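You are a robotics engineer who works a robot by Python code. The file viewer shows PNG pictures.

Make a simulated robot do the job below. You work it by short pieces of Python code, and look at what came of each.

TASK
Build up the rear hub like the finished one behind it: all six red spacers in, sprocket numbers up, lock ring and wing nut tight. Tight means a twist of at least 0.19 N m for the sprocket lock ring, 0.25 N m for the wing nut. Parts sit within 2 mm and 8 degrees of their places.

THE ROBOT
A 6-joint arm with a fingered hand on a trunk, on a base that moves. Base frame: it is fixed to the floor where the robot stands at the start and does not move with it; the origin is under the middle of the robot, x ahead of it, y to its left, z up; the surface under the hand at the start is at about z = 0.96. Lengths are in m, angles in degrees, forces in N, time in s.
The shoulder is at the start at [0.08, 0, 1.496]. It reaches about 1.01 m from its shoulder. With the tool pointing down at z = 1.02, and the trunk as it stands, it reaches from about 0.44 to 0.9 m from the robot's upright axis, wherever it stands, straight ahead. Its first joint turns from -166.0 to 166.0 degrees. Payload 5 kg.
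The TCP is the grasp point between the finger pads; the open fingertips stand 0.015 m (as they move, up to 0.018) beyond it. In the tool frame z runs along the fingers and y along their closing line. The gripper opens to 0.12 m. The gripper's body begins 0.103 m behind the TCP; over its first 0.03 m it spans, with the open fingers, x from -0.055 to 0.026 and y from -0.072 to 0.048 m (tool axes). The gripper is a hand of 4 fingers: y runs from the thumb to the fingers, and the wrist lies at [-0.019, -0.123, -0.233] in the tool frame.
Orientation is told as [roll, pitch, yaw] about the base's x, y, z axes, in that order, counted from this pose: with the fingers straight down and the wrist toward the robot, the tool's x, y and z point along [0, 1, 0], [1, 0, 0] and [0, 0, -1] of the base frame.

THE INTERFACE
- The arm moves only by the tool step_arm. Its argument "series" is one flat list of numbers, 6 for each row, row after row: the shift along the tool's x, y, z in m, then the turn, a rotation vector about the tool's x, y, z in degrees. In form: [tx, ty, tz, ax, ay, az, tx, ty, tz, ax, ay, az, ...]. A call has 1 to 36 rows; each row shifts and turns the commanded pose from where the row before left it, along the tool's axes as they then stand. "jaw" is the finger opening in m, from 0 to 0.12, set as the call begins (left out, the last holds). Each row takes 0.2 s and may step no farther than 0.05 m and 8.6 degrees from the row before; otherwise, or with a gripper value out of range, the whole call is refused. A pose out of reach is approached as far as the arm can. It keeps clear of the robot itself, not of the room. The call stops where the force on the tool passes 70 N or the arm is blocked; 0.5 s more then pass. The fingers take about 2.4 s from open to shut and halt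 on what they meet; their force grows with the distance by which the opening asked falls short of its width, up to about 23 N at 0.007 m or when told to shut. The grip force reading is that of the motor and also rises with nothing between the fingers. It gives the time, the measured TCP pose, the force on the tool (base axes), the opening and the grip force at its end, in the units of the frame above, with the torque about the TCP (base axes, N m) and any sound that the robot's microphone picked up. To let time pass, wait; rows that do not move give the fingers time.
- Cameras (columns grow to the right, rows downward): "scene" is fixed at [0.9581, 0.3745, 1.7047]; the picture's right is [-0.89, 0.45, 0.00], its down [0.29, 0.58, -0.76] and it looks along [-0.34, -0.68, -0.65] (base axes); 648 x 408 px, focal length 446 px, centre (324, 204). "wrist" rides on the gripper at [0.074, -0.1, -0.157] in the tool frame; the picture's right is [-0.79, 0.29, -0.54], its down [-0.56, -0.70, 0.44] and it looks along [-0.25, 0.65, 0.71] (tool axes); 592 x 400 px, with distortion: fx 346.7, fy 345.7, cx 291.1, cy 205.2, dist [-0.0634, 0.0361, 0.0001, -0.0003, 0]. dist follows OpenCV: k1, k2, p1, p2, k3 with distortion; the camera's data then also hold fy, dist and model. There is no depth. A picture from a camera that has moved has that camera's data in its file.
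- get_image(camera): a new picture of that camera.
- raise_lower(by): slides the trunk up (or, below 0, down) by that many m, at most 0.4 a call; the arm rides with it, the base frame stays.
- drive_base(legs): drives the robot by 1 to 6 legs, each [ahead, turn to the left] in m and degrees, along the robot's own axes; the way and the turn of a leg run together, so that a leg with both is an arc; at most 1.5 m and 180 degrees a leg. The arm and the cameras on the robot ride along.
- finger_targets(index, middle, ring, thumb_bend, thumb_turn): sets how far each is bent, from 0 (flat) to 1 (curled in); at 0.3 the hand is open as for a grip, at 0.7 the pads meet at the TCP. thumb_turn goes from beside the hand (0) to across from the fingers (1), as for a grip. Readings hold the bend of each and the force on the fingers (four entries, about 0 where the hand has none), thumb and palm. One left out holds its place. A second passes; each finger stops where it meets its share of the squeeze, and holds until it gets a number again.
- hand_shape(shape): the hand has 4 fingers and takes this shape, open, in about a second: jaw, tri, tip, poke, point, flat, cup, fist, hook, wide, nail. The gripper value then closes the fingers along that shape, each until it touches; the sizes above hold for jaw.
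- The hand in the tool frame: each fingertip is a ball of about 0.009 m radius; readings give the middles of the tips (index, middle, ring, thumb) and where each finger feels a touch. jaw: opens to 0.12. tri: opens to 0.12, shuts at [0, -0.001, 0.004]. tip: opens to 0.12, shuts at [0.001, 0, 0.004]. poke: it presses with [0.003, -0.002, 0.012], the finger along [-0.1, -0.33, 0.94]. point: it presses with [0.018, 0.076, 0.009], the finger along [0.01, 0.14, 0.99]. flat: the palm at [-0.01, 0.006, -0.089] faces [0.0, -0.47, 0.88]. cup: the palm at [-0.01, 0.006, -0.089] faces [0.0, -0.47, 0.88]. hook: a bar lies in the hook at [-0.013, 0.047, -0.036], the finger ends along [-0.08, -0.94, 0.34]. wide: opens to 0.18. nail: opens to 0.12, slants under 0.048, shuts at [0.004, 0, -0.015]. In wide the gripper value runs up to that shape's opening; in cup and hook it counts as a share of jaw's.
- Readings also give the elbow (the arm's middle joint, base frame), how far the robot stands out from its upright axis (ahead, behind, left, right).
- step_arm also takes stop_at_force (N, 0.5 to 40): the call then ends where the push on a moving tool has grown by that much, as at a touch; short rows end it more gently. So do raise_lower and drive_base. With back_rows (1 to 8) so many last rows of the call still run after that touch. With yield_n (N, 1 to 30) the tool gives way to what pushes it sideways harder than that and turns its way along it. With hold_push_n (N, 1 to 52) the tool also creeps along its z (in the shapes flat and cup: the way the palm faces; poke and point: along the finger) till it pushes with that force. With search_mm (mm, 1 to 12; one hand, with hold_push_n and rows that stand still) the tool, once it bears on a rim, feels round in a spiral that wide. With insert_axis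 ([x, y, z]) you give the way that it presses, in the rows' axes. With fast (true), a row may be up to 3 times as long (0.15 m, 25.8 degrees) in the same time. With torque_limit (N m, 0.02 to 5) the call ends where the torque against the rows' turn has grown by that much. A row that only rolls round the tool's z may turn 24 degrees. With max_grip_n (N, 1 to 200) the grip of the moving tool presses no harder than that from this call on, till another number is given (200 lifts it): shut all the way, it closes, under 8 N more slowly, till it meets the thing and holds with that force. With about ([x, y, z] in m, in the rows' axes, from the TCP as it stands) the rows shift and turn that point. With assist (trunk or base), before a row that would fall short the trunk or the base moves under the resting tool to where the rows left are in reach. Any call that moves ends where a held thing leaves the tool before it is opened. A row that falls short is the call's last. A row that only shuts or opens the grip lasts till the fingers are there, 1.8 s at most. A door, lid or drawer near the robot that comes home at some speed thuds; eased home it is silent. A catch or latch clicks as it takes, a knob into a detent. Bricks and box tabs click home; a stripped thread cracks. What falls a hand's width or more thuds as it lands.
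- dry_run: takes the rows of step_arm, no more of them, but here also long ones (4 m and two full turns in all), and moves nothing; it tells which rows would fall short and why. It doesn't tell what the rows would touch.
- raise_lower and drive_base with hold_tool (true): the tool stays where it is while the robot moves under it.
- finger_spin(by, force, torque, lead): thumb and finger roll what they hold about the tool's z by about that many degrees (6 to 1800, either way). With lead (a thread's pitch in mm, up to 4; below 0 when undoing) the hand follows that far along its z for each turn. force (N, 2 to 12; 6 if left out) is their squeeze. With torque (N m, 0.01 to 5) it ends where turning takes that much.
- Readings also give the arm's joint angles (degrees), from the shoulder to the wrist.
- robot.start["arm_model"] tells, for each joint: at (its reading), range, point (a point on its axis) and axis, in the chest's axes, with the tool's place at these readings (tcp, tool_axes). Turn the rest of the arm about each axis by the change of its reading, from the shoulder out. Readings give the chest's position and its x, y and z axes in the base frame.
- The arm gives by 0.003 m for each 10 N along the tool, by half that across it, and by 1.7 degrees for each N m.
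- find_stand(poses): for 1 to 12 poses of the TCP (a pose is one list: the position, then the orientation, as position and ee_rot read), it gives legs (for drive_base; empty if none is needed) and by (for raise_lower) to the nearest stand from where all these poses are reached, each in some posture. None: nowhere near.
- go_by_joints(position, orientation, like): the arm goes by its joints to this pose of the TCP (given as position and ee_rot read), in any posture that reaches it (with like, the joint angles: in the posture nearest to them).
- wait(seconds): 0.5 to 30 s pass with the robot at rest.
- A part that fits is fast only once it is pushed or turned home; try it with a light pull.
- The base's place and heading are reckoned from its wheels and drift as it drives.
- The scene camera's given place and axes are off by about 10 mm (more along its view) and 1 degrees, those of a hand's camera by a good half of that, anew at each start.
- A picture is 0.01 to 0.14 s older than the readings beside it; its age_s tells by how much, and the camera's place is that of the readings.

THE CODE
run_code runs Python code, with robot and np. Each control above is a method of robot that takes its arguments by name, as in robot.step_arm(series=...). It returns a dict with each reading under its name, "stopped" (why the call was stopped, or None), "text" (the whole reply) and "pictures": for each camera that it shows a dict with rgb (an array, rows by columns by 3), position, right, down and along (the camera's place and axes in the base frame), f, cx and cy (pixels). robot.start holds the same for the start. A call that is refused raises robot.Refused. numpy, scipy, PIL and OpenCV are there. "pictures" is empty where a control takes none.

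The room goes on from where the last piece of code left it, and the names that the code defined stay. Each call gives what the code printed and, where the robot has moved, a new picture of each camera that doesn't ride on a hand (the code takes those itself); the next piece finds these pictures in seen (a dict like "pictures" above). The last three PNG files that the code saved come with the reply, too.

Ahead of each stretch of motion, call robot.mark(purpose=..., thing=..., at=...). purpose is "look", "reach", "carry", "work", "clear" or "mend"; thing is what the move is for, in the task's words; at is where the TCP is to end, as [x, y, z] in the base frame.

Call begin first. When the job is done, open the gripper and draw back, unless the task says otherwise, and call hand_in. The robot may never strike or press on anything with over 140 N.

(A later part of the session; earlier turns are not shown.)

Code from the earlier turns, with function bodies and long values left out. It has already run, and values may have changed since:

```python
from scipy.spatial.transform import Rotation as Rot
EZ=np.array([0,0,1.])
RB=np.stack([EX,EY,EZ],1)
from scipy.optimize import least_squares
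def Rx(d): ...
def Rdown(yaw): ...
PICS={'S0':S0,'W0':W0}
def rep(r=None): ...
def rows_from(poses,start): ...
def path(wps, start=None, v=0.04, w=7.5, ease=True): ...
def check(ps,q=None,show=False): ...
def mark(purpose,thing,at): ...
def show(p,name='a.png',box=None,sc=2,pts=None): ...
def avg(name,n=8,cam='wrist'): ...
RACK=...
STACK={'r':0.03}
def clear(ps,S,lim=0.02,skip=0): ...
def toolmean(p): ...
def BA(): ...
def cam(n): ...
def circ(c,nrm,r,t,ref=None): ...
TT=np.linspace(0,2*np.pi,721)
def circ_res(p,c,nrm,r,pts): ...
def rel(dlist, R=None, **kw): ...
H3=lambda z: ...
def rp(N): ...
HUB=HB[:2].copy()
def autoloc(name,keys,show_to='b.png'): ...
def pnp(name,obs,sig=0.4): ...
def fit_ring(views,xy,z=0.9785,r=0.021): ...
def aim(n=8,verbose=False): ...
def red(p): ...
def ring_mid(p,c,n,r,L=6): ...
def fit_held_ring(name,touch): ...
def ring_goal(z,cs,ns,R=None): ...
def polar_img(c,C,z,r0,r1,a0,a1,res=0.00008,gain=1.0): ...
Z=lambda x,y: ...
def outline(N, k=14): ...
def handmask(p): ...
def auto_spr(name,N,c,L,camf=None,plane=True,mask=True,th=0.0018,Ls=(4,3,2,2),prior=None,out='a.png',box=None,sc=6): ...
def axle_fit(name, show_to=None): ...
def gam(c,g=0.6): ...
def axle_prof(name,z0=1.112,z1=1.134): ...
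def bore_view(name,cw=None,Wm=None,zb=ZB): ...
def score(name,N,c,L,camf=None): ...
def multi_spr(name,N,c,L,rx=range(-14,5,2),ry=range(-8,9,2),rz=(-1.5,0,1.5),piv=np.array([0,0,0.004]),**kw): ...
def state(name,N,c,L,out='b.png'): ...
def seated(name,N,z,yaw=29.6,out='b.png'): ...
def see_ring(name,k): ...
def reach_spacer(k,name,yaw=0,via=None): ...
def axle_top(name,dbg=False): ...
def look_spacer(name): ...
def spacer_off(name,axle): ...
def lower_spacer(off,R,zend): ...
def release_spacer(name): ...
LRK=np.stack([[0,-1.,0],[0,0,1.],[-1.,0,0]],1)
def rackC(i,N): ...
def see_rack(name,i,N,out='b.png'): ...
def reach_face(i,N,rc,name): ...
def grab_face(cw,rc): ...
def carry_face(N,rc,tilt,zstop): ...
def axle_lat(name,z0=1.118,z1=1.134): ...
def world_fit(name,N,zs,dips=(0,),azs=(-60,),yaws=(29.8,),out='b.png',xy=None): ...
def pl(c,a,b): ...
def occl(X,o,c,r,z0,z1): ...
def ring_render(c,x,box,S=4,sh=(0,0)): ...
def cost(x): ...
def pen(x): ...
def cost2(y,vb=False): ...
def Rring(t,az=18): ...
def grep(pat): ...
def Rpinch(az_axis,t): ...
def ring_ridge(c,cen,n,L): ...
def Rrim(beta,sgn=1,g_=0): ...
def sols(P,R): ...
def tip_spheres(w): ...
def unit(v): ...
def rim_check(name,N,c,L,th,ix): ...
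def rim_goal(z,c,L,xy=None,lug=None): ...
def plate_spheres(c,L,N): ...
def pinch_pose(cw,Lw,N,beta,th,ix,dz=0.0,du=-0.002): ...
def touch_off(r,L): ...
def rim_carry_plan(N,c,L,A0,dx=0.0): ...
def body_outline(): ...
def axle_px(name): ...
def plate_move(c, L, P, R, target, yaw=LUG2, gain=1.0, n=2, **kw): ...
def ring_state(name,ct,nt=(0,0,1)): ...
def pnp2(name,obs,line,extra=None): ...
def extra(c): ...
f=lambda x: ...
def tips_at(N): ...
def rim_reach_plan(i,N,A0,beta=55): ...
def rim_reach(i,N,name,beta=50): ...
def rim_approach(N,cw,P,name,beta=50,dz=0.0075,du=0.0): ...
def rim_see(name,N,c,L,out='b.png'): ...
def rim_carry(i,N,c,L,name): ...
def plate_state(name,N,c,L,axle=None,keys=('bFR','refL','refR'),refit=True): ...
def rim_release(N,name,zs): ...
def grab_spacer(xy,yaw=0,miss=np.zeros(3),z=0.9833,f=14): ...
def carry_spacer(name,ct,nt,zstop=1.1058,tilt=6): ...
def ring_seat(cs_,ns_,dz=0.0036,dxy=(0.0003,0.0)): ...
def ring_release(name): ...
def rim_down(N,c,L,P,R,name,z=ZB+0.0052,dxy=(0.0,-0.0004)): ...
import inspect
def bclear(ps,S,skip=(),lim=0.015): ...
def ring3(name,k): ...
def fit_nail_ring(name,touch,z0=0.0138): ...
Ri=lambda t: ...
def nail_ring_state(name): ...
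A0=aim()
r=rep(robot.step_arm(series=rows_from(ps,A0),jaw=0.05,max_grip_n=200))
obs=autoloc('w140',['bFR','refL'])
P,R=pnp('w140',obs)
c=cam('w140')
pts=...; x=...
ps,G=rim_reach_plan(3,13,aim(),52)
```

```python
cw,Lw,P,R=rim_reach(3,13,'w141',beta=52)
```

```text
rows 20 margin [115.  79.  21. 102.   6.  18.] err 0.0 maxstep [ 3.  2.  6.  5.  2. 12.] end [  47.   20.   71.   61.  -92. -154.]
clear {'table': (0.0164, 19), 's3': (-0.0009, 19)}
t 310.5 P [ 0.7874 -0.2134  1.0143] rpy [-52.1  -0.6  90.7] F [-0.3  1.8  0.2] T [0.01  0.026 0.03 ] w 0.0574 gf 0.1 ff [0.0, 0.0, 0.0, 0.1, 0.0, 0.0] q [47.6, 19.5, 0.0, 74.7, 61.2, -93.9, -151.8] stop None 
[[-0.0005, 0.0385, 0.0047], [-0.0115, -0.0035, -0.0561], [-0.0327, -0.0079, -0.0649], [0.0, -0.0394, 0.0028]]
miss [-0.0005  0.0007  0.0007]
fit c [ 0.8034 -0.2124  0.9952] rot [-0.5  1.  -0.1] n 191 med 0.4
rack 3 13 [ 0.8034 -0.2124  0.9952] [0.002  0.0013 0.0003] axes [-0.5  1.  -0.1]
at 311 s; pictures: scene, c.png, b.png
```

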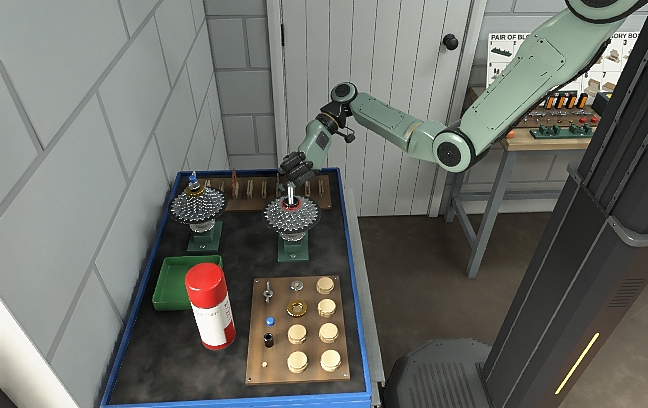

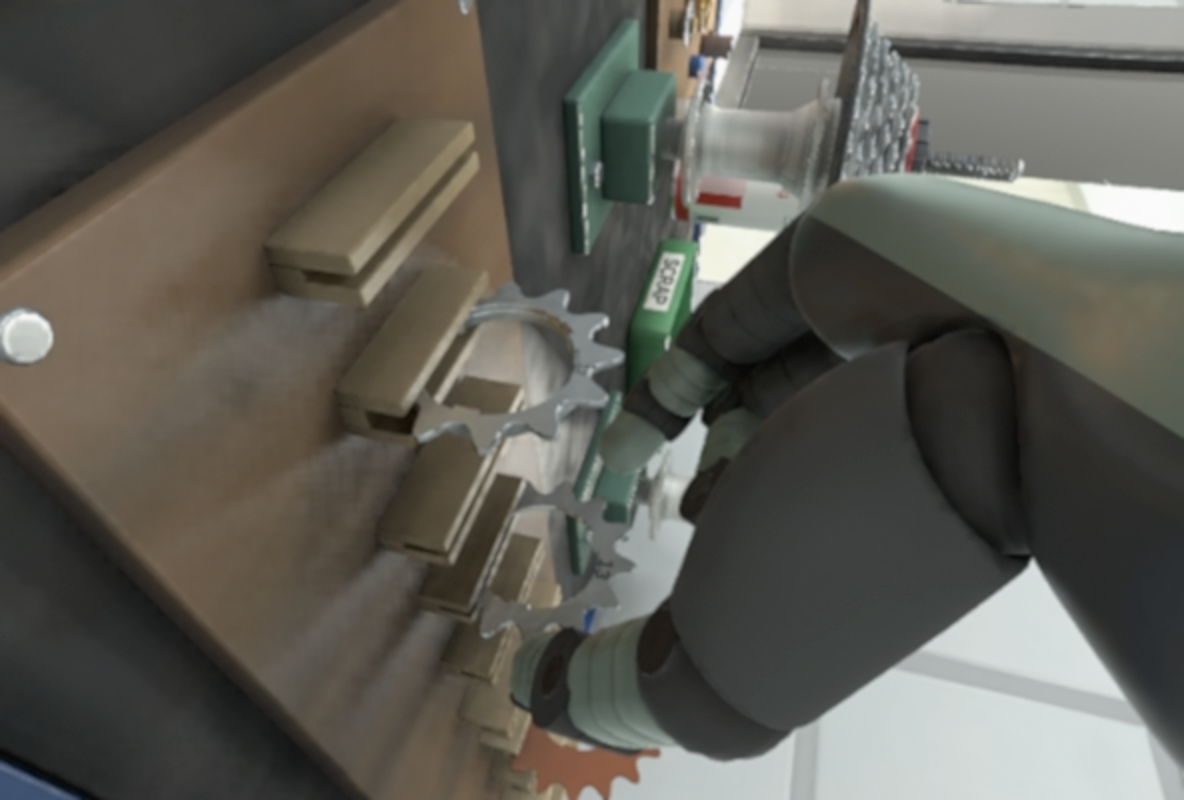

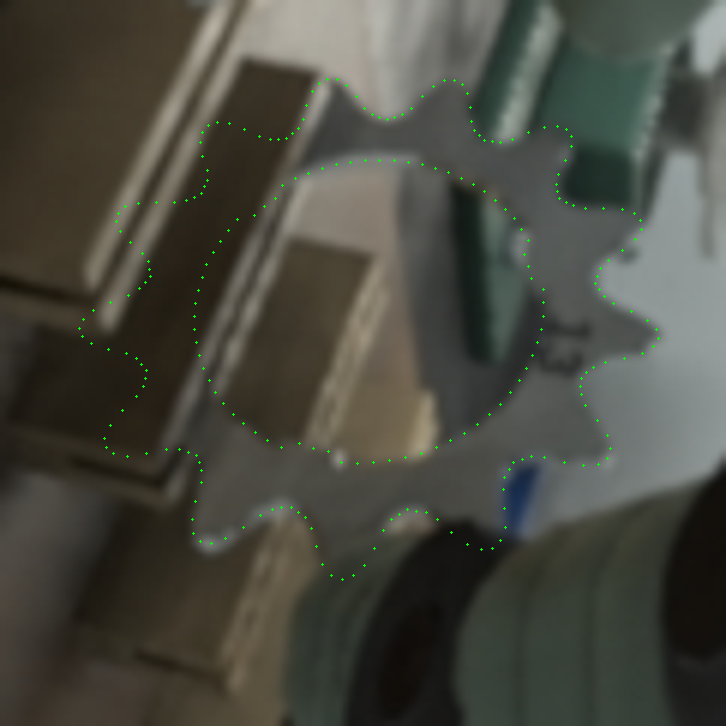

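```python
show(gam(cam('w141'),0.7),'c.png',(195,130,325,240),8)
ct_,Lt,P,R=rim_approach(13,cw,P,'w142',beta=52,dz=0.008,du=0.0005)
```

```text
rows 4 margin [116.  86.  69. 103.  21.  18.] err 0.0 maxstep [0. 0. 1. 0. 1. 1.] end [  47.   20.   71.   61.  -92. -154.]
t 311.7 P [ 0.7928 -0.2142  0.9959] rpy [-52.   -0.7  90.7] F [-1.2 -0.2  0.3] T [-0.001 -0.022  0.05 ] w 0.0574 gf 0.0 ff [0.1, 0.0, 0.0, 0.0, 0.0, 0.0] q [47.2, 20.2, 0.0, 70.7, 61.0, -91.9, -154.5] stop None 
fit c [-0.0081  0.0013  0.013 ] rot [-0.5  2.9  0.2] n 139 med 0.48
thumb beyond rim 13.7  up -0.8  off-plane 15.4
index beyond rim 11.0  up -0.4  off-plane 10.7
plate [ 0.8077 -0.2112  0.9946] [-0.5  2.9  0.2]
at 312 s; pictures: scene, c.png, b.png
```

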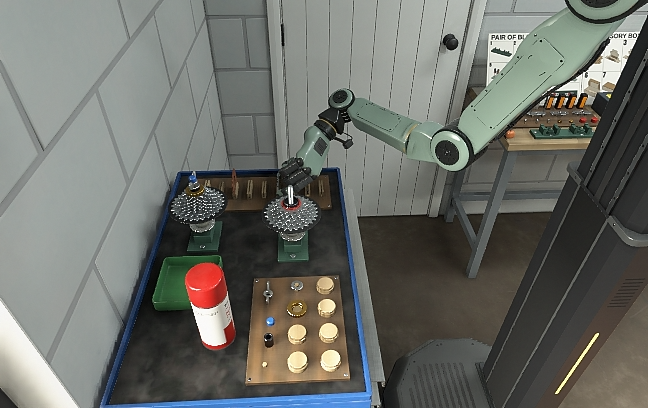

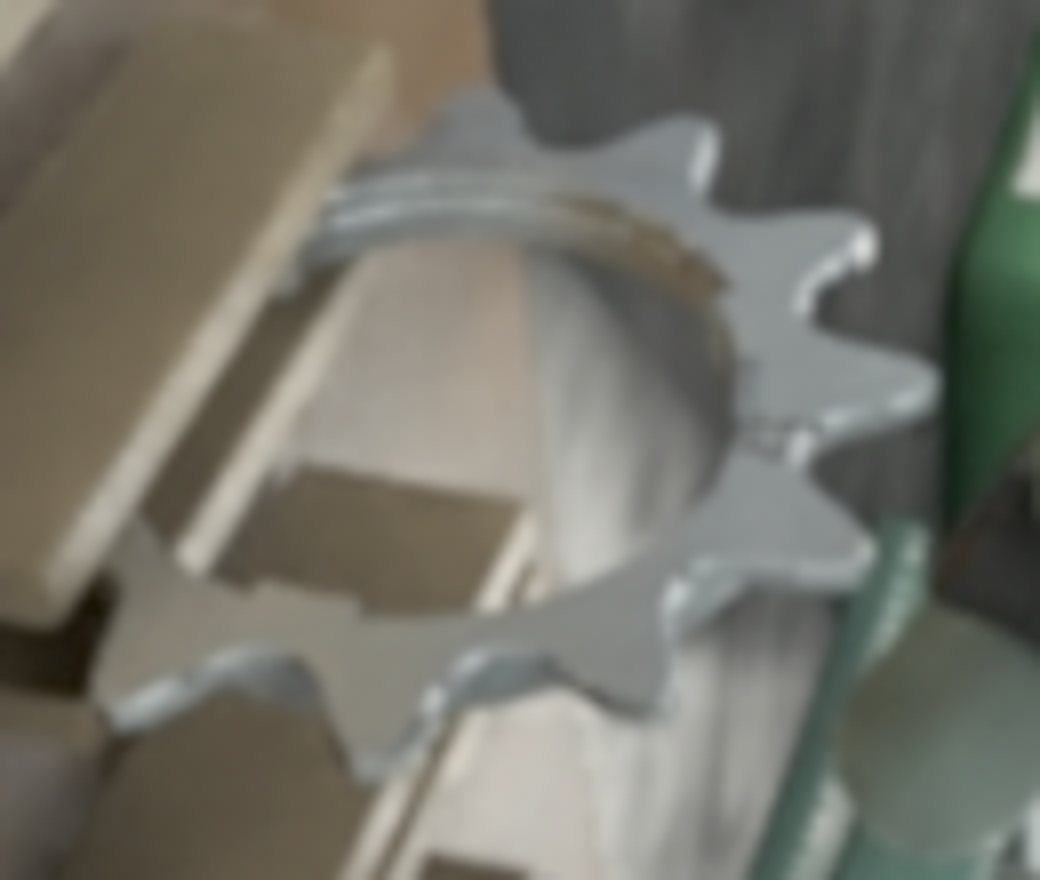

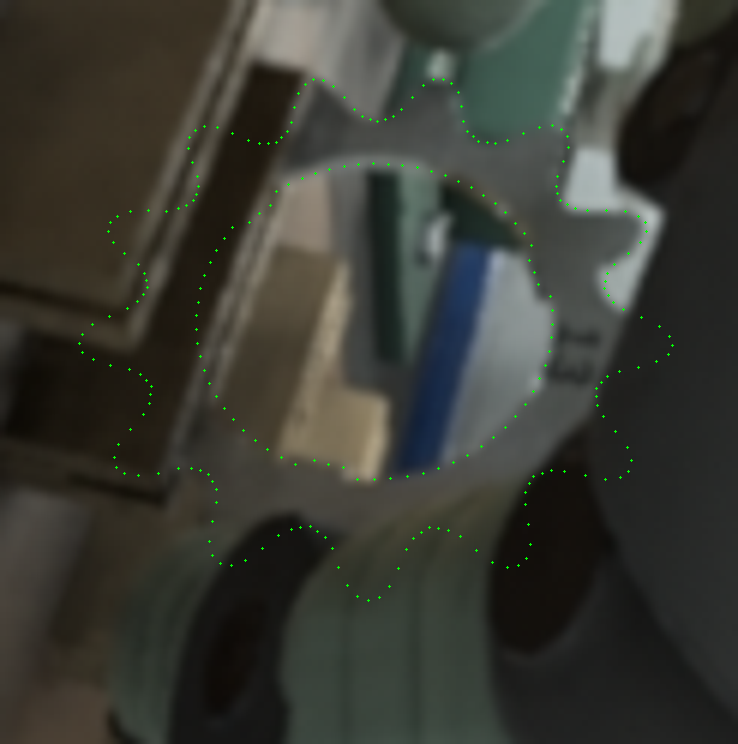

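```python
def rim_fix(name,i,N,out=None,L0_=LRK):
    c=cam(name);C=rackC(i,N)+[0.0005,0.001,0.0003];P,R=toolmean(PICS[name]);T=np.array(PICS[name]['tips'])
    one=score(name,N,C,LRK,camf=c)
    best=max(((one(C+[0,dy,dz],LRK),dy,dz) for dz in np.arange(-0.002,0.0021,0.001) for dy in np.arange(-0.003,0.0031,0.001)))
    cw,Lw=auto_spr(name,N,C+[0,best[1],best[2]],LRK,camf=c,plane=False,Ls=(3,2,2),prior=lambda c_,L:np.r_[(LRK.T@L[:,2])[:2]/0.0005],out=out)
    print(name,'plate',cw,'vs nominal',((cw-C)*1000).round(1),'tcp',P)
    for nm,t in(('thumb',T[3]),('index',T[0])):
        l=Lw.T@(P+R@t-cw);print('  ',nm,'beyond rim %.1f  up %.1f  off-plane %.1f'%((np.hypot(*l[:2])-rp(N))*1000,l[1]*1000,(l[2]+0.0009)*1000),' nominal off-plane %.1f'%((C[0]+0.0009-(P+R@t)[0])*1000))
    return cw,Lw
rim_fix('w141',3,13);rim_fix('w142',3,13,out='b.png');rim_fix('w117',0,15);rim_fix('w118',0,15);rim_fix('w119',0,15)
print(PICS['w119']['tips'])
```

```text
fit c [ 0.8011 -0.2138  0.9958] rot [-0.  0. -0.] n 189 med 0.42
w141 plate [ 0.8011 -0.2138  0.9958] vs nominal [-0.8 -1.1  0.6] tcp [ 0.7868 -0.212   1.015 ]
   thumb beyond rim 14.8  up 17.2  off-plane 12.5  nominal off-plane 13.3
   index beyond rim 17.2  up 17.1  off-plane 11.8  nominal off-plane 12.5
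fit c [ 0.8036 -0.2136  0.9953] rot [0.  0.  0.1] n 130 med 0.47
w142 plate [ 0.8036 -0.2136  0.9953] vs nominal [ 1.7 -0.9  0. ] tcp [ 0.7925 -0.2128  0.9962]
   thumb beyond rim 12.0  up -1.3  off-plane 9.3  nominal off-plane 7.6
   index beyond rim 12.9  up -1.0  off-plane 8.5  nominal off-plane 6.7
fit c [ 0.6884 -0.215   0.9997] rot [-0.   0.   0.3] n 175 med 0.38
w117 plate [ 0.6884 -0.215   0.9997] vs nominal [-0.1 -2.3  0.4] tcp [ 0.6738 -0.2137  1.0179]
   thumb beyond rim 13.6  up 15.3  off-plane 12.1  nominal off-plane 12.2
   index beyond rim 15.7  up 15.4  off-plane 11.3  nominal off-plane 11.3
fit c [ 0.6872 -0.2144  1.0003] rot [-0.  -0.   0.2] n 118 med 0.37
w118 plate [ 0.6872 -0.2144  1.0003] vs nominal [-1.3 -1.7  1.1] tcp [ 0.6778 -0.2129  1.0022]
   thumb beyond rim 10.5  up -1.1  off-plane 7.0  nominal off-plane 8.3
   index beyond rim 13.5  up -0.9  off-plane 6.0  nominal off-plane 7.3
fit c [ 0.6905 -0.2074  0.9955] rot [ 0.  -0.  -1.8] n 96 med 0.8
w119 plate [ 0.6905 -0.2074  0.9955] vs nominal [ 2.   5.3 -3.8] tcp [ 0.6766 -0.2138  1.009 ]
   thumb beyond rim 7.5  up 11.9  off-plane 13.1  nominal off-plane 11.1
   index beyond rim -5.8  up 9.3  off-plane 12.3  nominal off-plane 10.3
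[[0.0014, 0.0289, 0.0045], [-0.0107, -0.0032, -0.0689], [-0.0337, -0.0052, -0.0769], [0.001, -0.0302, 0.0027]]
at 312 s; pictures: b.png
```

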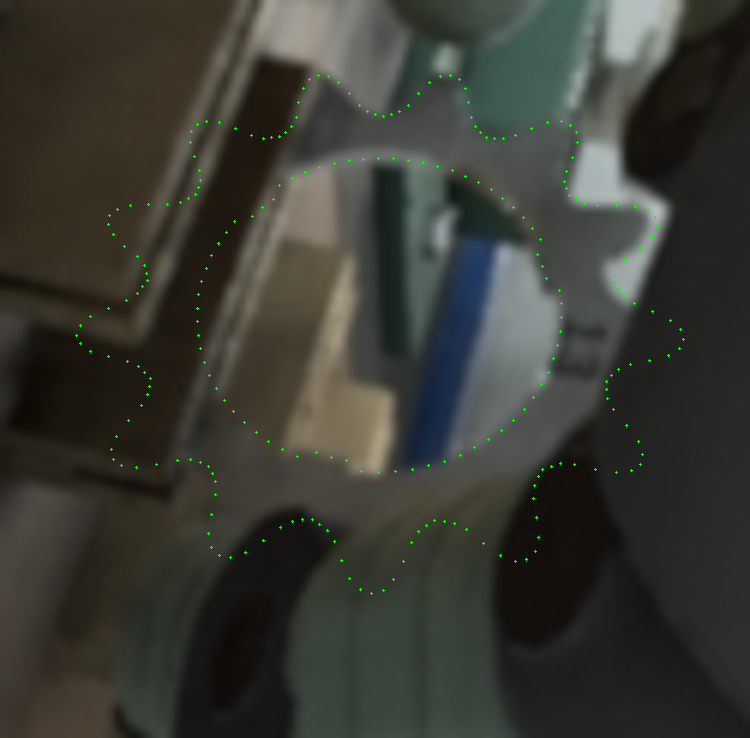

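```python
r=rep(robot.step_arm(series=[0.]*30,jaw=0.0,max_grip_n=9));print(r['fingertips'],r.get('touch'),RB.T@r.get('mean force',r['ft_force']))
p=avg('w143',6);show(gam(cam('w143'),0.7),'a.png',(200,190,380,370),5)
```

```text
t 313.7 P [ 0.7899 -0.2125  0.998 ] rpy [-52.   -0.7  90.8] F [-4.9  0.6  0.2] T [0.009 0.004 0.03 ] w 0.0371 gf 9.6 ff [9.1, 0.0, 0.0, 0.0, 5.6, 0.1] q [47.3, 20.1, 0.0, 70.9, 61.0, -92.2, -154.4] stop None 
[[0.0007, 0.026, 0.0038], [-0.0111, -0.0033, -0.0679], [-0.0322, -0.006, -0.0766], [0.0005, -0.0263, 0.0029]] [[-0.0039, 0.0264, 0.0118], None, None, [-0.0038, -0.0282, 0.0128]] [-2.4501  0.4316  0.11  ]
at 314 s; pictures: scene, a.png
```

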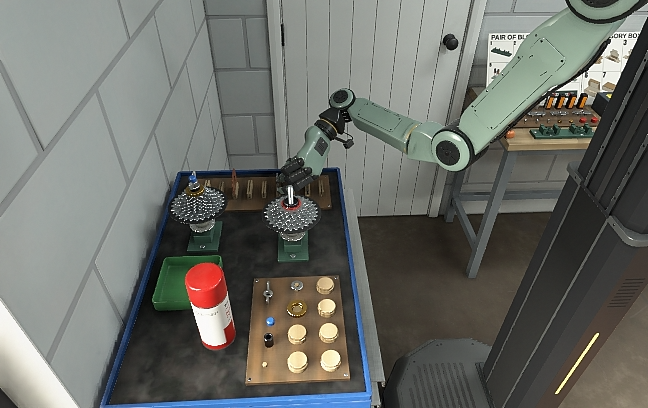

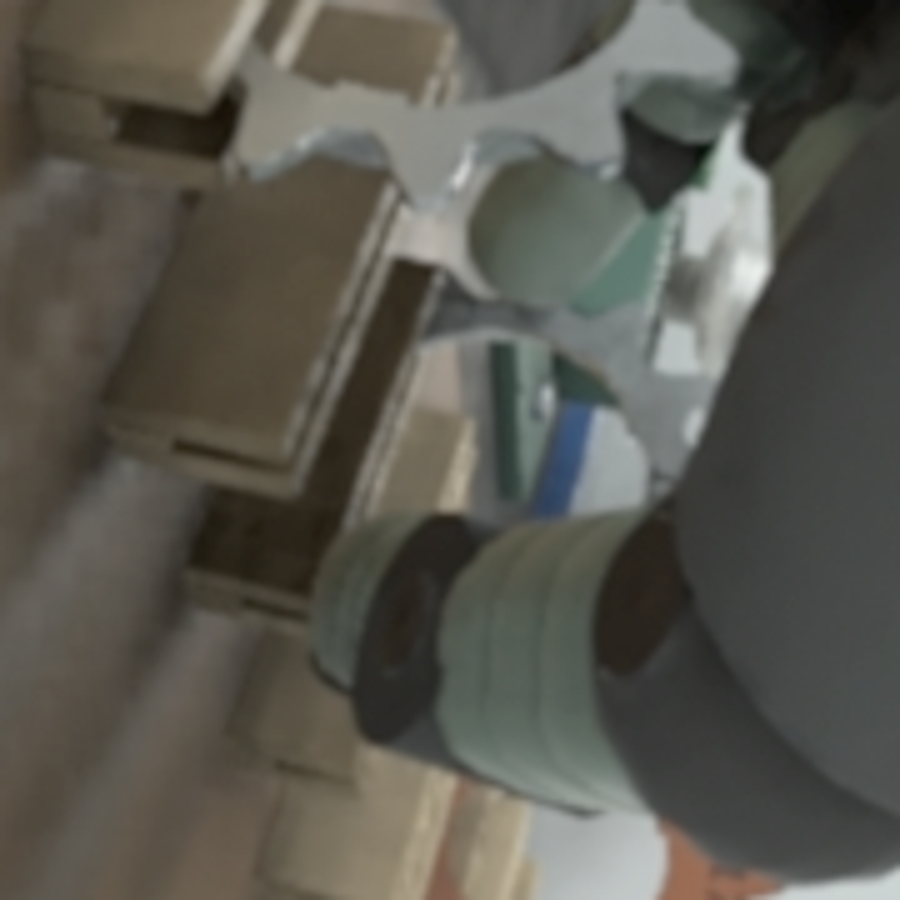

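```python
mark('carry','13-tooth sprocket',H3(1.11))
r=rel([[-0.0018,0,0],[-0.0013,0,0.001],[0,0,0.003],[0,0,0.003],[0,0,0]],aim()[1]);print(r['fingertips'],r.get('touch'))
p=avg('w144',6);P,R=toolmean(p);show(gam(cam('w144'),0.7),'a.png',(200,190,380,370),5)
```

```text
t 315.2 P [ 0.7903 -0.2134  1.0053] rpy [-52.   -0.6  90.7] F [ 0.2  1.3 -0.4] T [ 0.    0.   -0.01] w 0.0361 gf 3.4 ff [1.1, 0.1, 0.1, 0.0, 0.5, 0.0] q [47.3, 19.9, 0.0, 72.6, 61.1, -92.8, -153.2] stop None 
[[0.0002, 0.0245, 0.004], [-0.0109, -0.0042, -0.0659], [-0.0331, -0.0066, -0.0751], [0.0011, -0.0265, 0.0019]] [[-0.0041, 0.0248, 0.0134], None, None, [-0.003, -0.0285, 0.0133]]
at 315 s; pictures: scene, a.png
```

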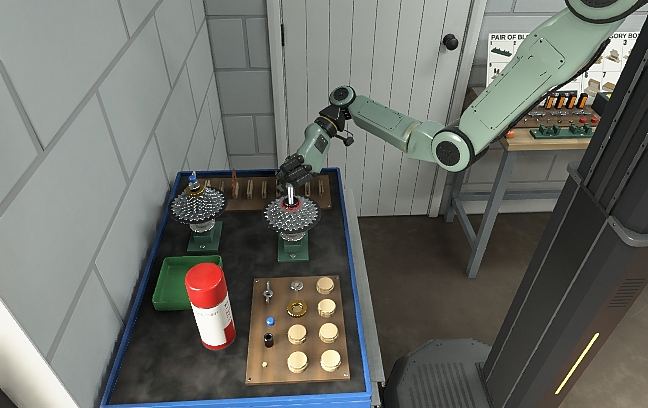

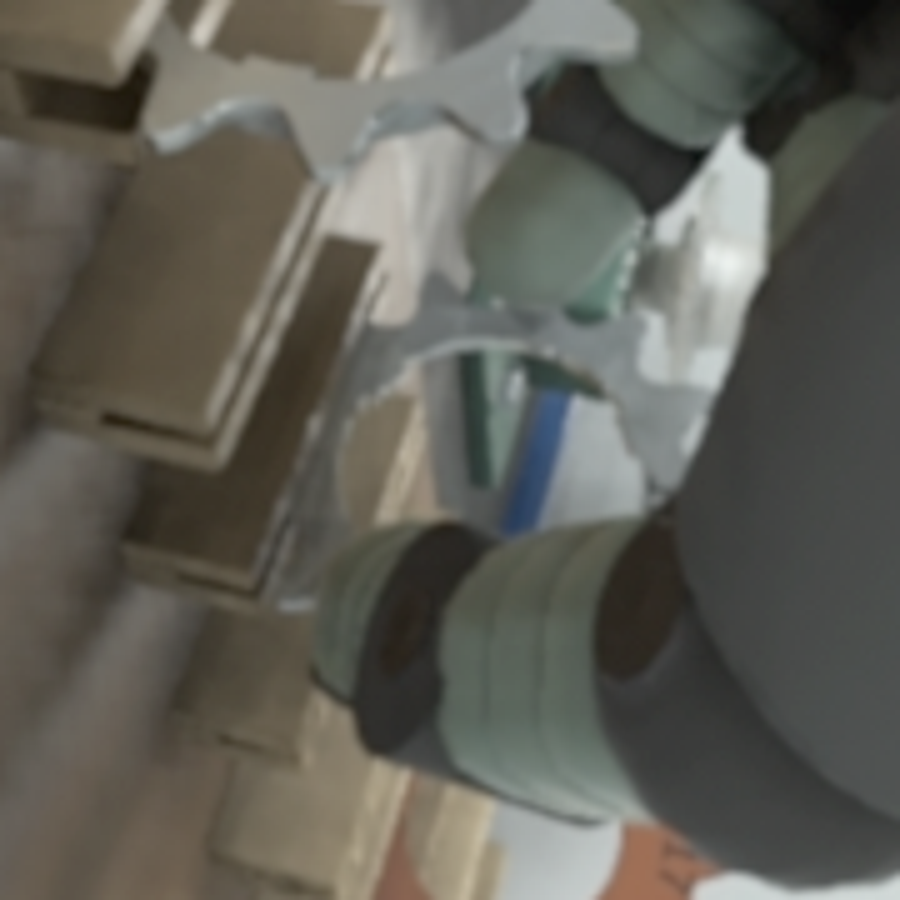

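```python
r=rep(robot.step_arm(series=[0.]*24,jaw=0.0,max_grip_n=9));print(r['fingertips'],r.get('touch'),RB.T@r.get('mean force',r['ft_force']))
print(r['text'])
p=avg('w145',6);show(gam(cam('w145'),0.7),'a.png',(200,190,380,370),5)
```

```text
t 316.1 P [ 0.7902 -0.2134  1.0052] rpy [-52.   -0.6  90.7] F [ 1.1 -0.4 -0.3] T [-0.016  0.037  0.   ] w 0.0361 gf 4.0 ff [1.1, 0.0, 0.0, 0.0, 0.6, 0.0] q [47.3, 19.9, 0.0, 72.6, 61.1, -92.8, -153.2] stop None 
[[0.0002, 0.0245, 0.004], [-0.0109, -0.0042, -0.0659], [-0.0333, -0.0058, -0.0742], [0.0011, -0.0265, 0.0019]] [[-0.0036, 0.0248, 0.013], None, None, [-0.0029, -0.0293, 0.0135]] [ 0.0603 -0.1373 -0.08  ]
clock: 316.1
position: [0.6378, -0.513, 1.0052]
ee_rot: [-52.0, -0.6, 67.0]
ft_force: [0.8, -0.8, -0.3]
mean force: [0.0, -0.15, -0.08]
ft_torque: [0.0, 0.04, 0.0]
width: 0.0361
gripper_force: 4.0
shape: tip
bend: [0.59, 0.99, 1.0, 0.58, 1.0]
finger forces: [1.1, 0.0, 0.0, 0.0, 0.6, 0.0]
fingertips: [[0.0002, 0.0245, 0.004], [-0.0109, -0.0042, -0.0659], [-0.0333, -0.0058, -0.0742], [0.0011, -0.0265, 0.0019]]
touch: [[-0.0036, 0.0248, 0.013], -, -, [-0.0029, -0.0293, 0.0135]]
joint angles: [47.3, 19.9, 0.0, 72.6, 61.1, -92.8, -153.2]
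elbow: [0.3208, -0.2339, 1.1876]
joints allow a turn about the tool's z of: [130.0, -30.0]
trunk travel left (down, up): [-0.835, 0.005]
robot x, y, heading: [0.188, -0.0406, -23.7]
stands out: [0.62, 0.296, 0.338, 0.445]
chest position: [0.1891, -0.0401, 1.5551]
chest axes: [[0.9161, -0.4009, -0.0001], [0.4009, 0.9161, 0.0001], [0.0, -0.0001, 1.0]]
at 316 s; pictures: scene, a.png
```

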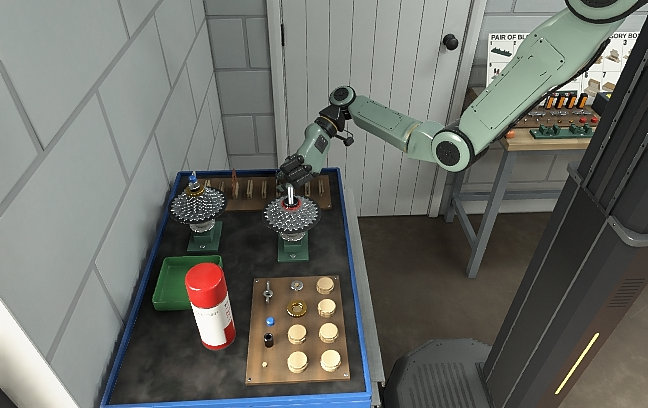

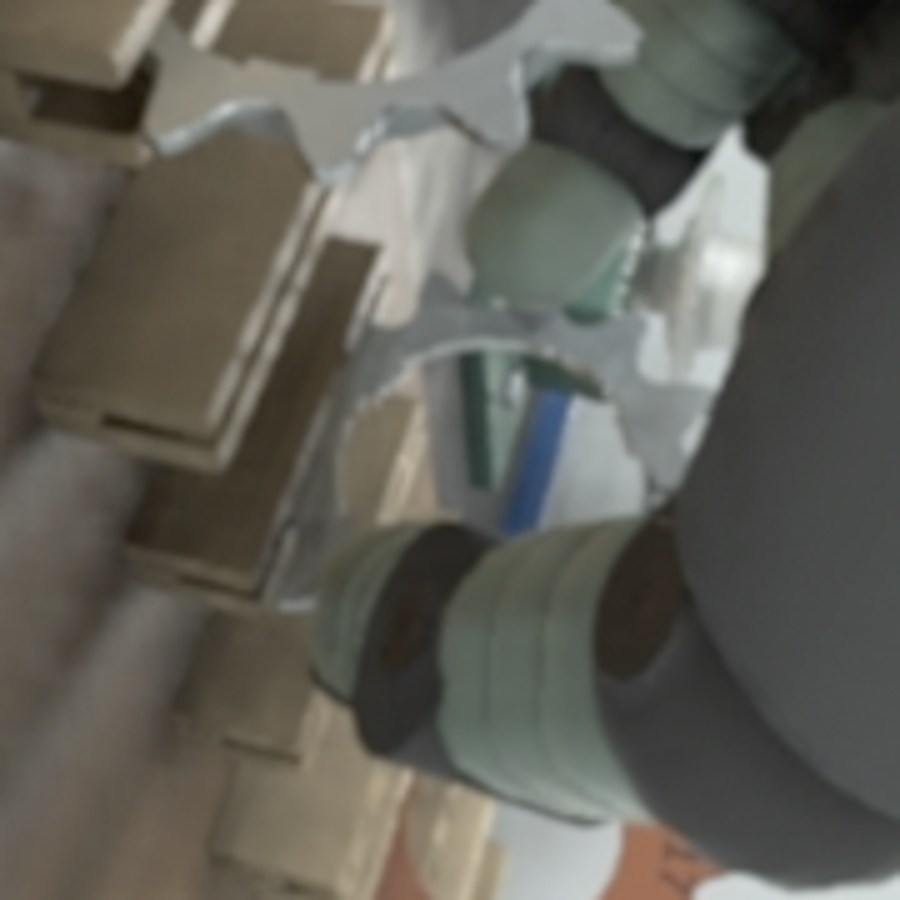

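```python
r=rep(robot.step_arm(series=[0.]*24,jaw=0.03,max_grip_n=10));print(r['fingertips'],r.get('touch'),RB.T@r.get('mean force',r['ft_force']))
p=avg('w146',6);show(gam(cam('w146'),0.7),'a.png',(200,190,380,370),5)
```

```text
t 317.1 P [ 0.7903 -0.2133  1.0053] rpy [-52.   -0.6  90.7] F [-1.1  0.2  0.1] T [-0.017  0.014 -0.02 ] w 0.0362 gf 5.0 ff [1.3, 0.0, 0.0, 0.1, 0.8, 0.0] q [47.3, 19.9, 0.0, 72.6, 61.1, -92.8, -153.2] stop None 
[[0.0002, 0.0245, 0.004], [-0.0109, -0.0042, -0.0659], [-0.0331, -0.0059, -0.0748], [0.0011, -0.0265, 0.0019]] [[-0.0035, 0.0263, 0.0131], None, None, [-0.003, -0.0289, 0.013]] [ 0.1782 -0.1074 -0.15  ]
at 317 s; pictures: scene, a.png
```

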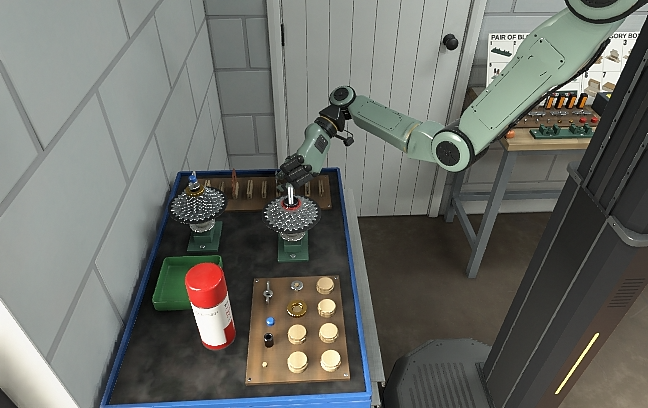

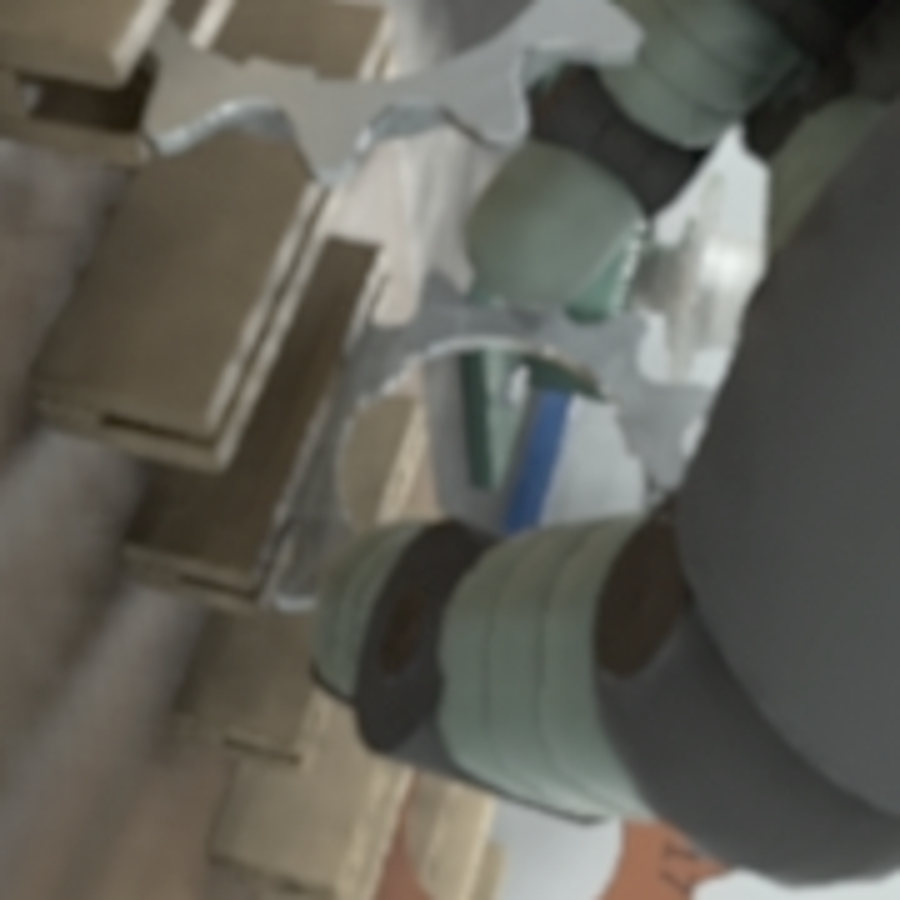

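```python
r=rep(robot.step_arm(series=[0.]*18,jaw=0.0,max_grip_n=18));print(r['fingertips'],r.get('touch'),RB.T@r.get('mean force',r['ft_force']))
p=avg('w147',6);show(gam(cam('w147'),0.7),'a.png',(200,190,380,370),5)
```

```text
t 318.0 P [ 0.7903 -0.2133  1.0052] rpy [-52.   -0.6  90.7] F [-0.6 -0.1 -0.1] T [-0.031 -0.003  0.   ] w 0.0346 gf 7.8 ff [4.6, 0.0, 0.0, 0.1, 4.0, 0.1] q [47.3, 19.9, 0.0, 72.6, 61.1, -92.8, -153.2] stop None 
[[0.0002, 0.0245, 0.004], [-0.011, -0.0033, -0.0686], [-0.0322, -0.0048, -0.0771], [0.0011, -0.0265, 0.0019]] [[-0.0037, 0.0252, 0.0128], None, None, [-0.0029, -0.0285, 0.0138]] [ 0.2108 -0.0822 -0.07  ]
at 318 s; pictures: scene, a.png
```

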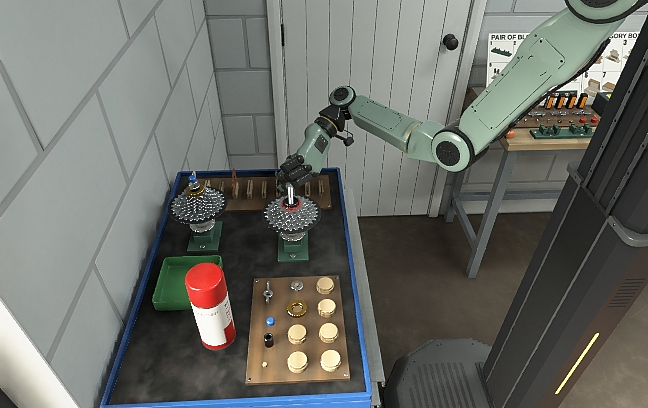

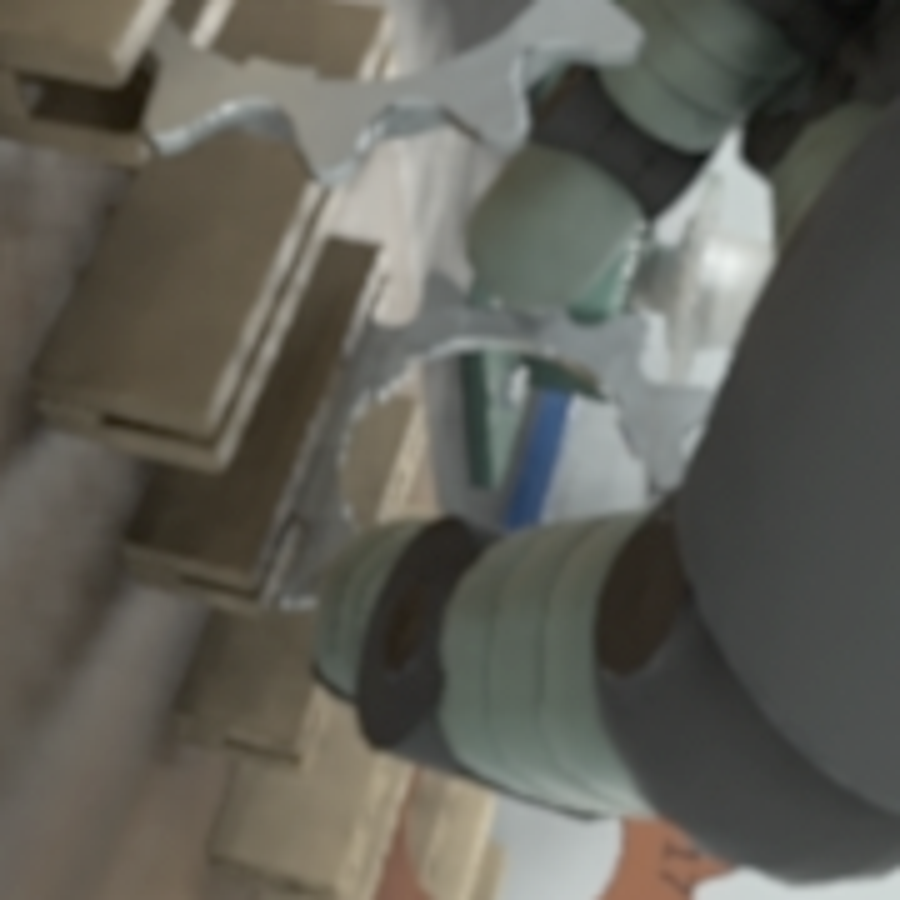

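```python
src=inspect.getsource(rim_carry).replace("def rim_carry(i,N,c,L,name):","def rim_carry2(i,N,c,L,name,**kw):").replace("robot.step_arm(series=rows_from(ps,A0)+[0.]*6)","robot.step_arm(series=rows_from(ps,A0)+[0.]*6,**kw)")
exec(src)
P,R=toolmean(PICS['w147'])
c_,L_=auto_spr('w147',13,np.array([-0.0065,-0.0012,0.012]),R.T@LRK@Rx(-3),plane=False,Ls=(4,3,2,2),prior=lambda c_,L:np.r_[(c_-[-0.0065,-0.0015,0.012])/0.001],out='a.png')
print(np.degrees(Rot.from_matrix(LRK.T@R@L_).as_rotvec()))
c2,L2,P,R=rim_carry2(3,13,np.array([-0.0065,-0.0015,0.012]),R.T@LRK@Rx(-4),'w148',max_grip_n=24)
```

```text
fit c [-0.0067 -0.0016  0.0116] rot [ 1.1 -2.   0.6] n 114 med 0.35
[-1.9298 -2.0108  0.7002]
rows 22 margin [117.  68.  17. 103.  14.  20.] err 0.0 maxstep [ 2.  3.  6.  3.  3. 13.] end [ 21.   2. 130.  20. -86.  28.]
clear {'hub': (0.0196, 21)}
clear {'hub': (0.0141, 20)}
t 323.1 P [ 0.7624 -0.015   1.167 ] rpy [ 33.7  -1.  -30.5] F [-0.4  0.1  0.2] T [0.014 0.017 0.01 ] w 0.0363 gf 10.6 ff [14.3, 0.0, 0.1, 0.0, 9.6, 0.0] q [20.8, 1.9, 0.0, 129.7, 19.6, -85.8, 27.9] stop None 
[[0.0004, 0.0239, 0.0042], [-0.0107, -0.0032, -0.069], [-0.0327, -0.0034, -0.0795], [0.0009, -0.0258, 0.0026]] [[-0.0025, 0.0245, 0.0128], None, None, [-0.0018, -0.028, 0.0128]]
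fit c [-0.0078 -0.0019  0.0106] rot [-3.4  0.6  0.5] n 128 med 0.31
pnp ['bFR', 'axle'] [-0.4 -2.1  0.7  2.1  0.6  1.3] [-4.5  0.8  4.  -0.7]
[-0.7471 -3.6187 54.9983] 150.52058390837166 [-0.1079 -0.1631  0.9807]
at 323 s; pictures: scene, a.png, b.png
```

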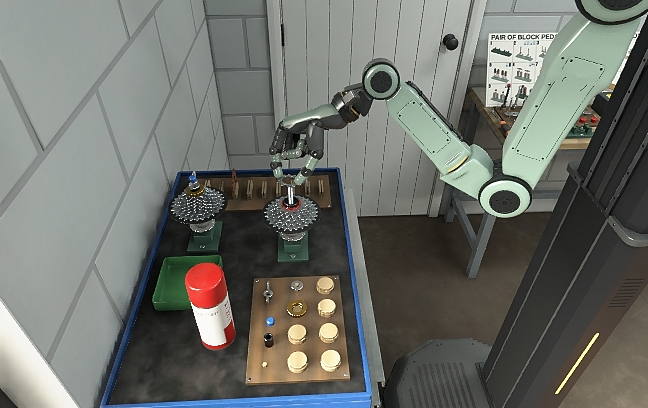

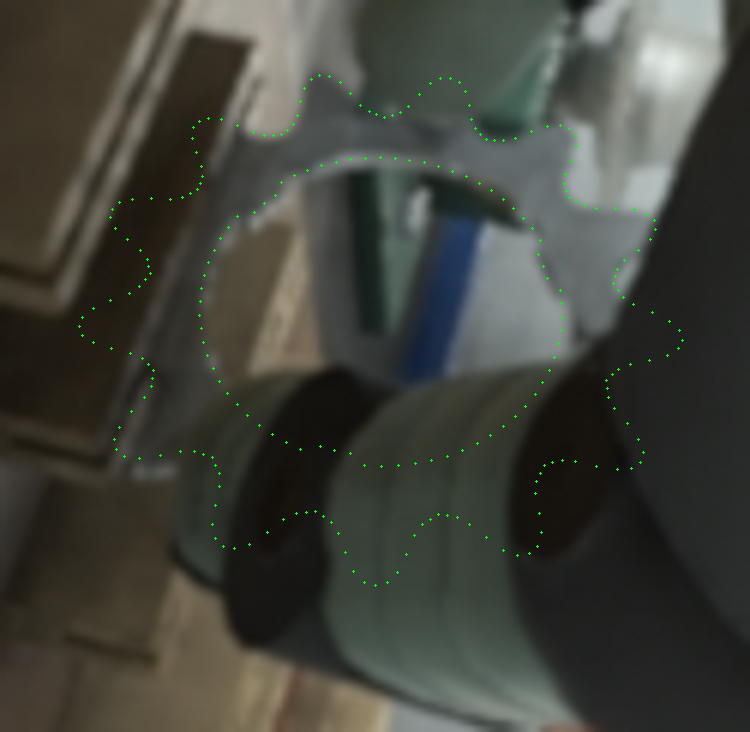

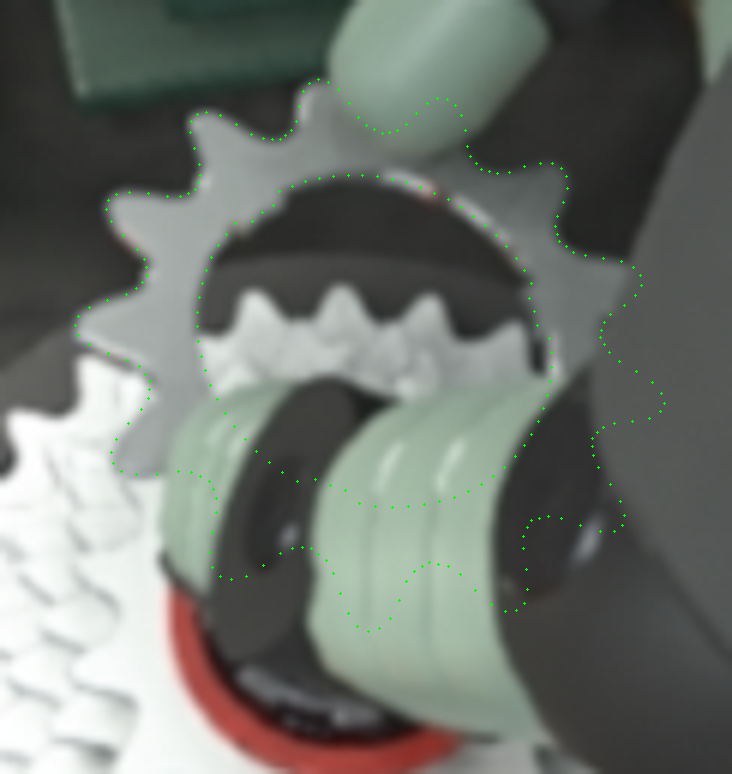

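```python
c2,L2,P,R,o,yaw=rim_down(13,c2,L2,P,R,'w149')
```

```text
rows 8 margin [145.  68.  17. 147.  25. 144.] err 0.0 maxstep [2. 1. 1. 4. 3. 0.] end [ 14.   2. 126.   7. -85.  27.]
clear {'hub': (0.0063, 7)}
t 325.1 P [ 0.7637 -0.0128  1.1174] rpy [ 22.4  -0.1 -30.7] F [-0.2 -0.3 -0.4] T [0.009 0.004 0.01 ] w 0.0368 gf 10.3 ff [12.9, 0.0, 0.0, 0.1, 9.3, 0.1] q [13.9, 1.6, 0.0, 125.7, 6.6, -85.1, 26.5] stop None 
[[-0.0028, 0.0248, 0.0124], None, None, [-0.0009, -0.0286, 0.0133]]
fit c [-0.0082 -0.002   0.0106] rot [-0. -0. -0.] n 131 med 0.42
pnp ['bFR', 'refL', 'refR', 'axle'] [ 0.6  1.5 -0.1 -0.2  0.2 -0.3] [-0.4  0.1  1.8  0.3 -0.7 -0.3 -0.7 -0.2]
offset [-0.1 -0.5  5. ] yaw 150.1 normal [0.005 0.001 1.   ] F [-0.2 -0.3 -0.4]
at 325 s; pictures: scene, a.png
```

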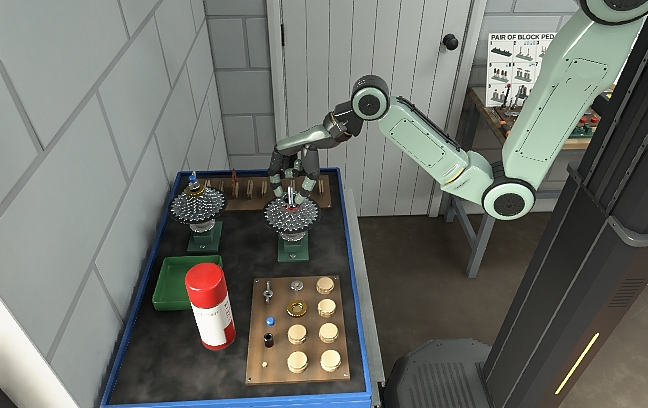

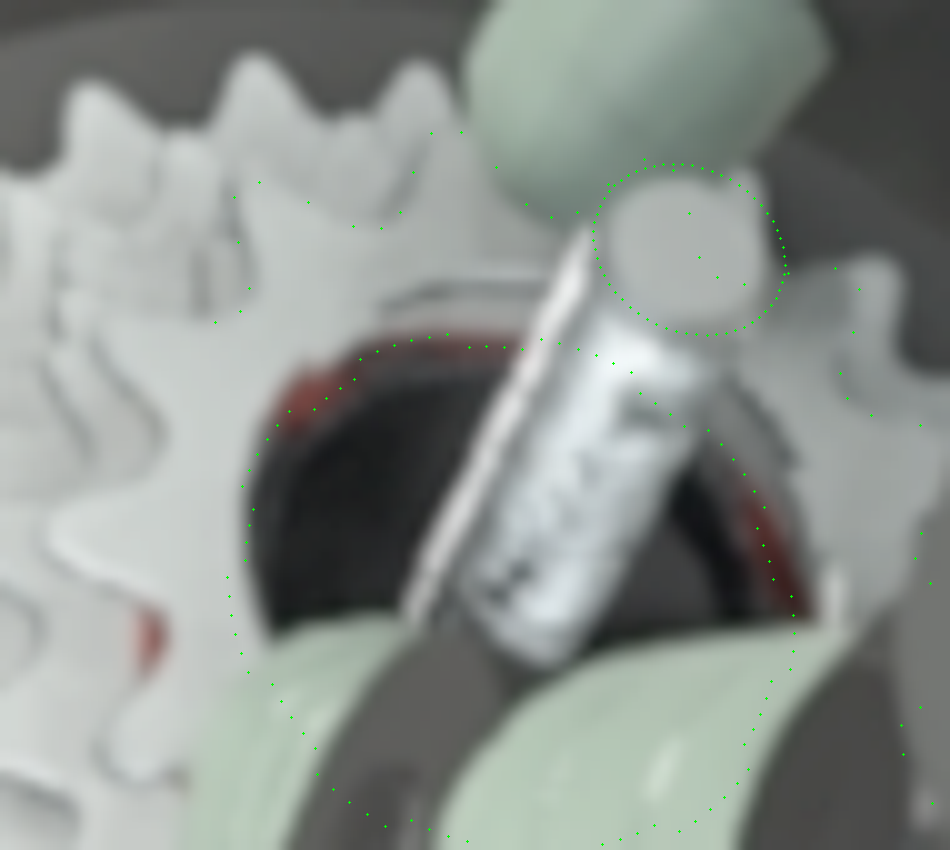

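```python
r=rel([[0.0003,0.0,-0.002],[0.0002,0,-0.002],[0.0001,0,-0.0015],[0,0,-0.001]],R,stop_at_force=2.5)
print(r.get('touch'))
c2,L2,P,R,o,yaw=plate_state('w150',13,c2,L2)
```

```text
t 326.4 P [ 0.7642 -0.0126  1.1128] rpy [ 22.4  -0.1 -30.7] F [-0.5  0.1 -0.7] T [-0.017  0.014 -0.02 ] w 0.0361 gf 13.8 ff [16.3, 0.0, 0.0, 0.1, 14.4, 0.0] q [13.7, 1.4, 0.0, 125.1, 6.5, -84.4, 26.6] stop stopped in row 4: the force on the tool changed by as much as was asked; the commanded pose now lies on the row's line, as far along as the tool got 
[[-0.0029, 0.0244, 0.0124], None, None, [-0.0021, -0.0278, 0.0134]]
fit c [-0.0083 -0.0022  0.0106] rot [-0.  -0.   0.8] n 126 med 0.5
pnp ['bFR', 'refL', 'refR', 'axle'] [ 0.1  1.2 -0.5  0.1  1.1 -0.5] [-0.6 -0.2  2.1  1.2 -0.8 -0.  -0.5 -0.2]
offset [ 0.5 -0.1 -0. ] yaw 150.9 normal [ 0.005 -0.     1.   ] F [-0.5  0.1 -0.7]
at 326 s; pictures: scene, a.png
```

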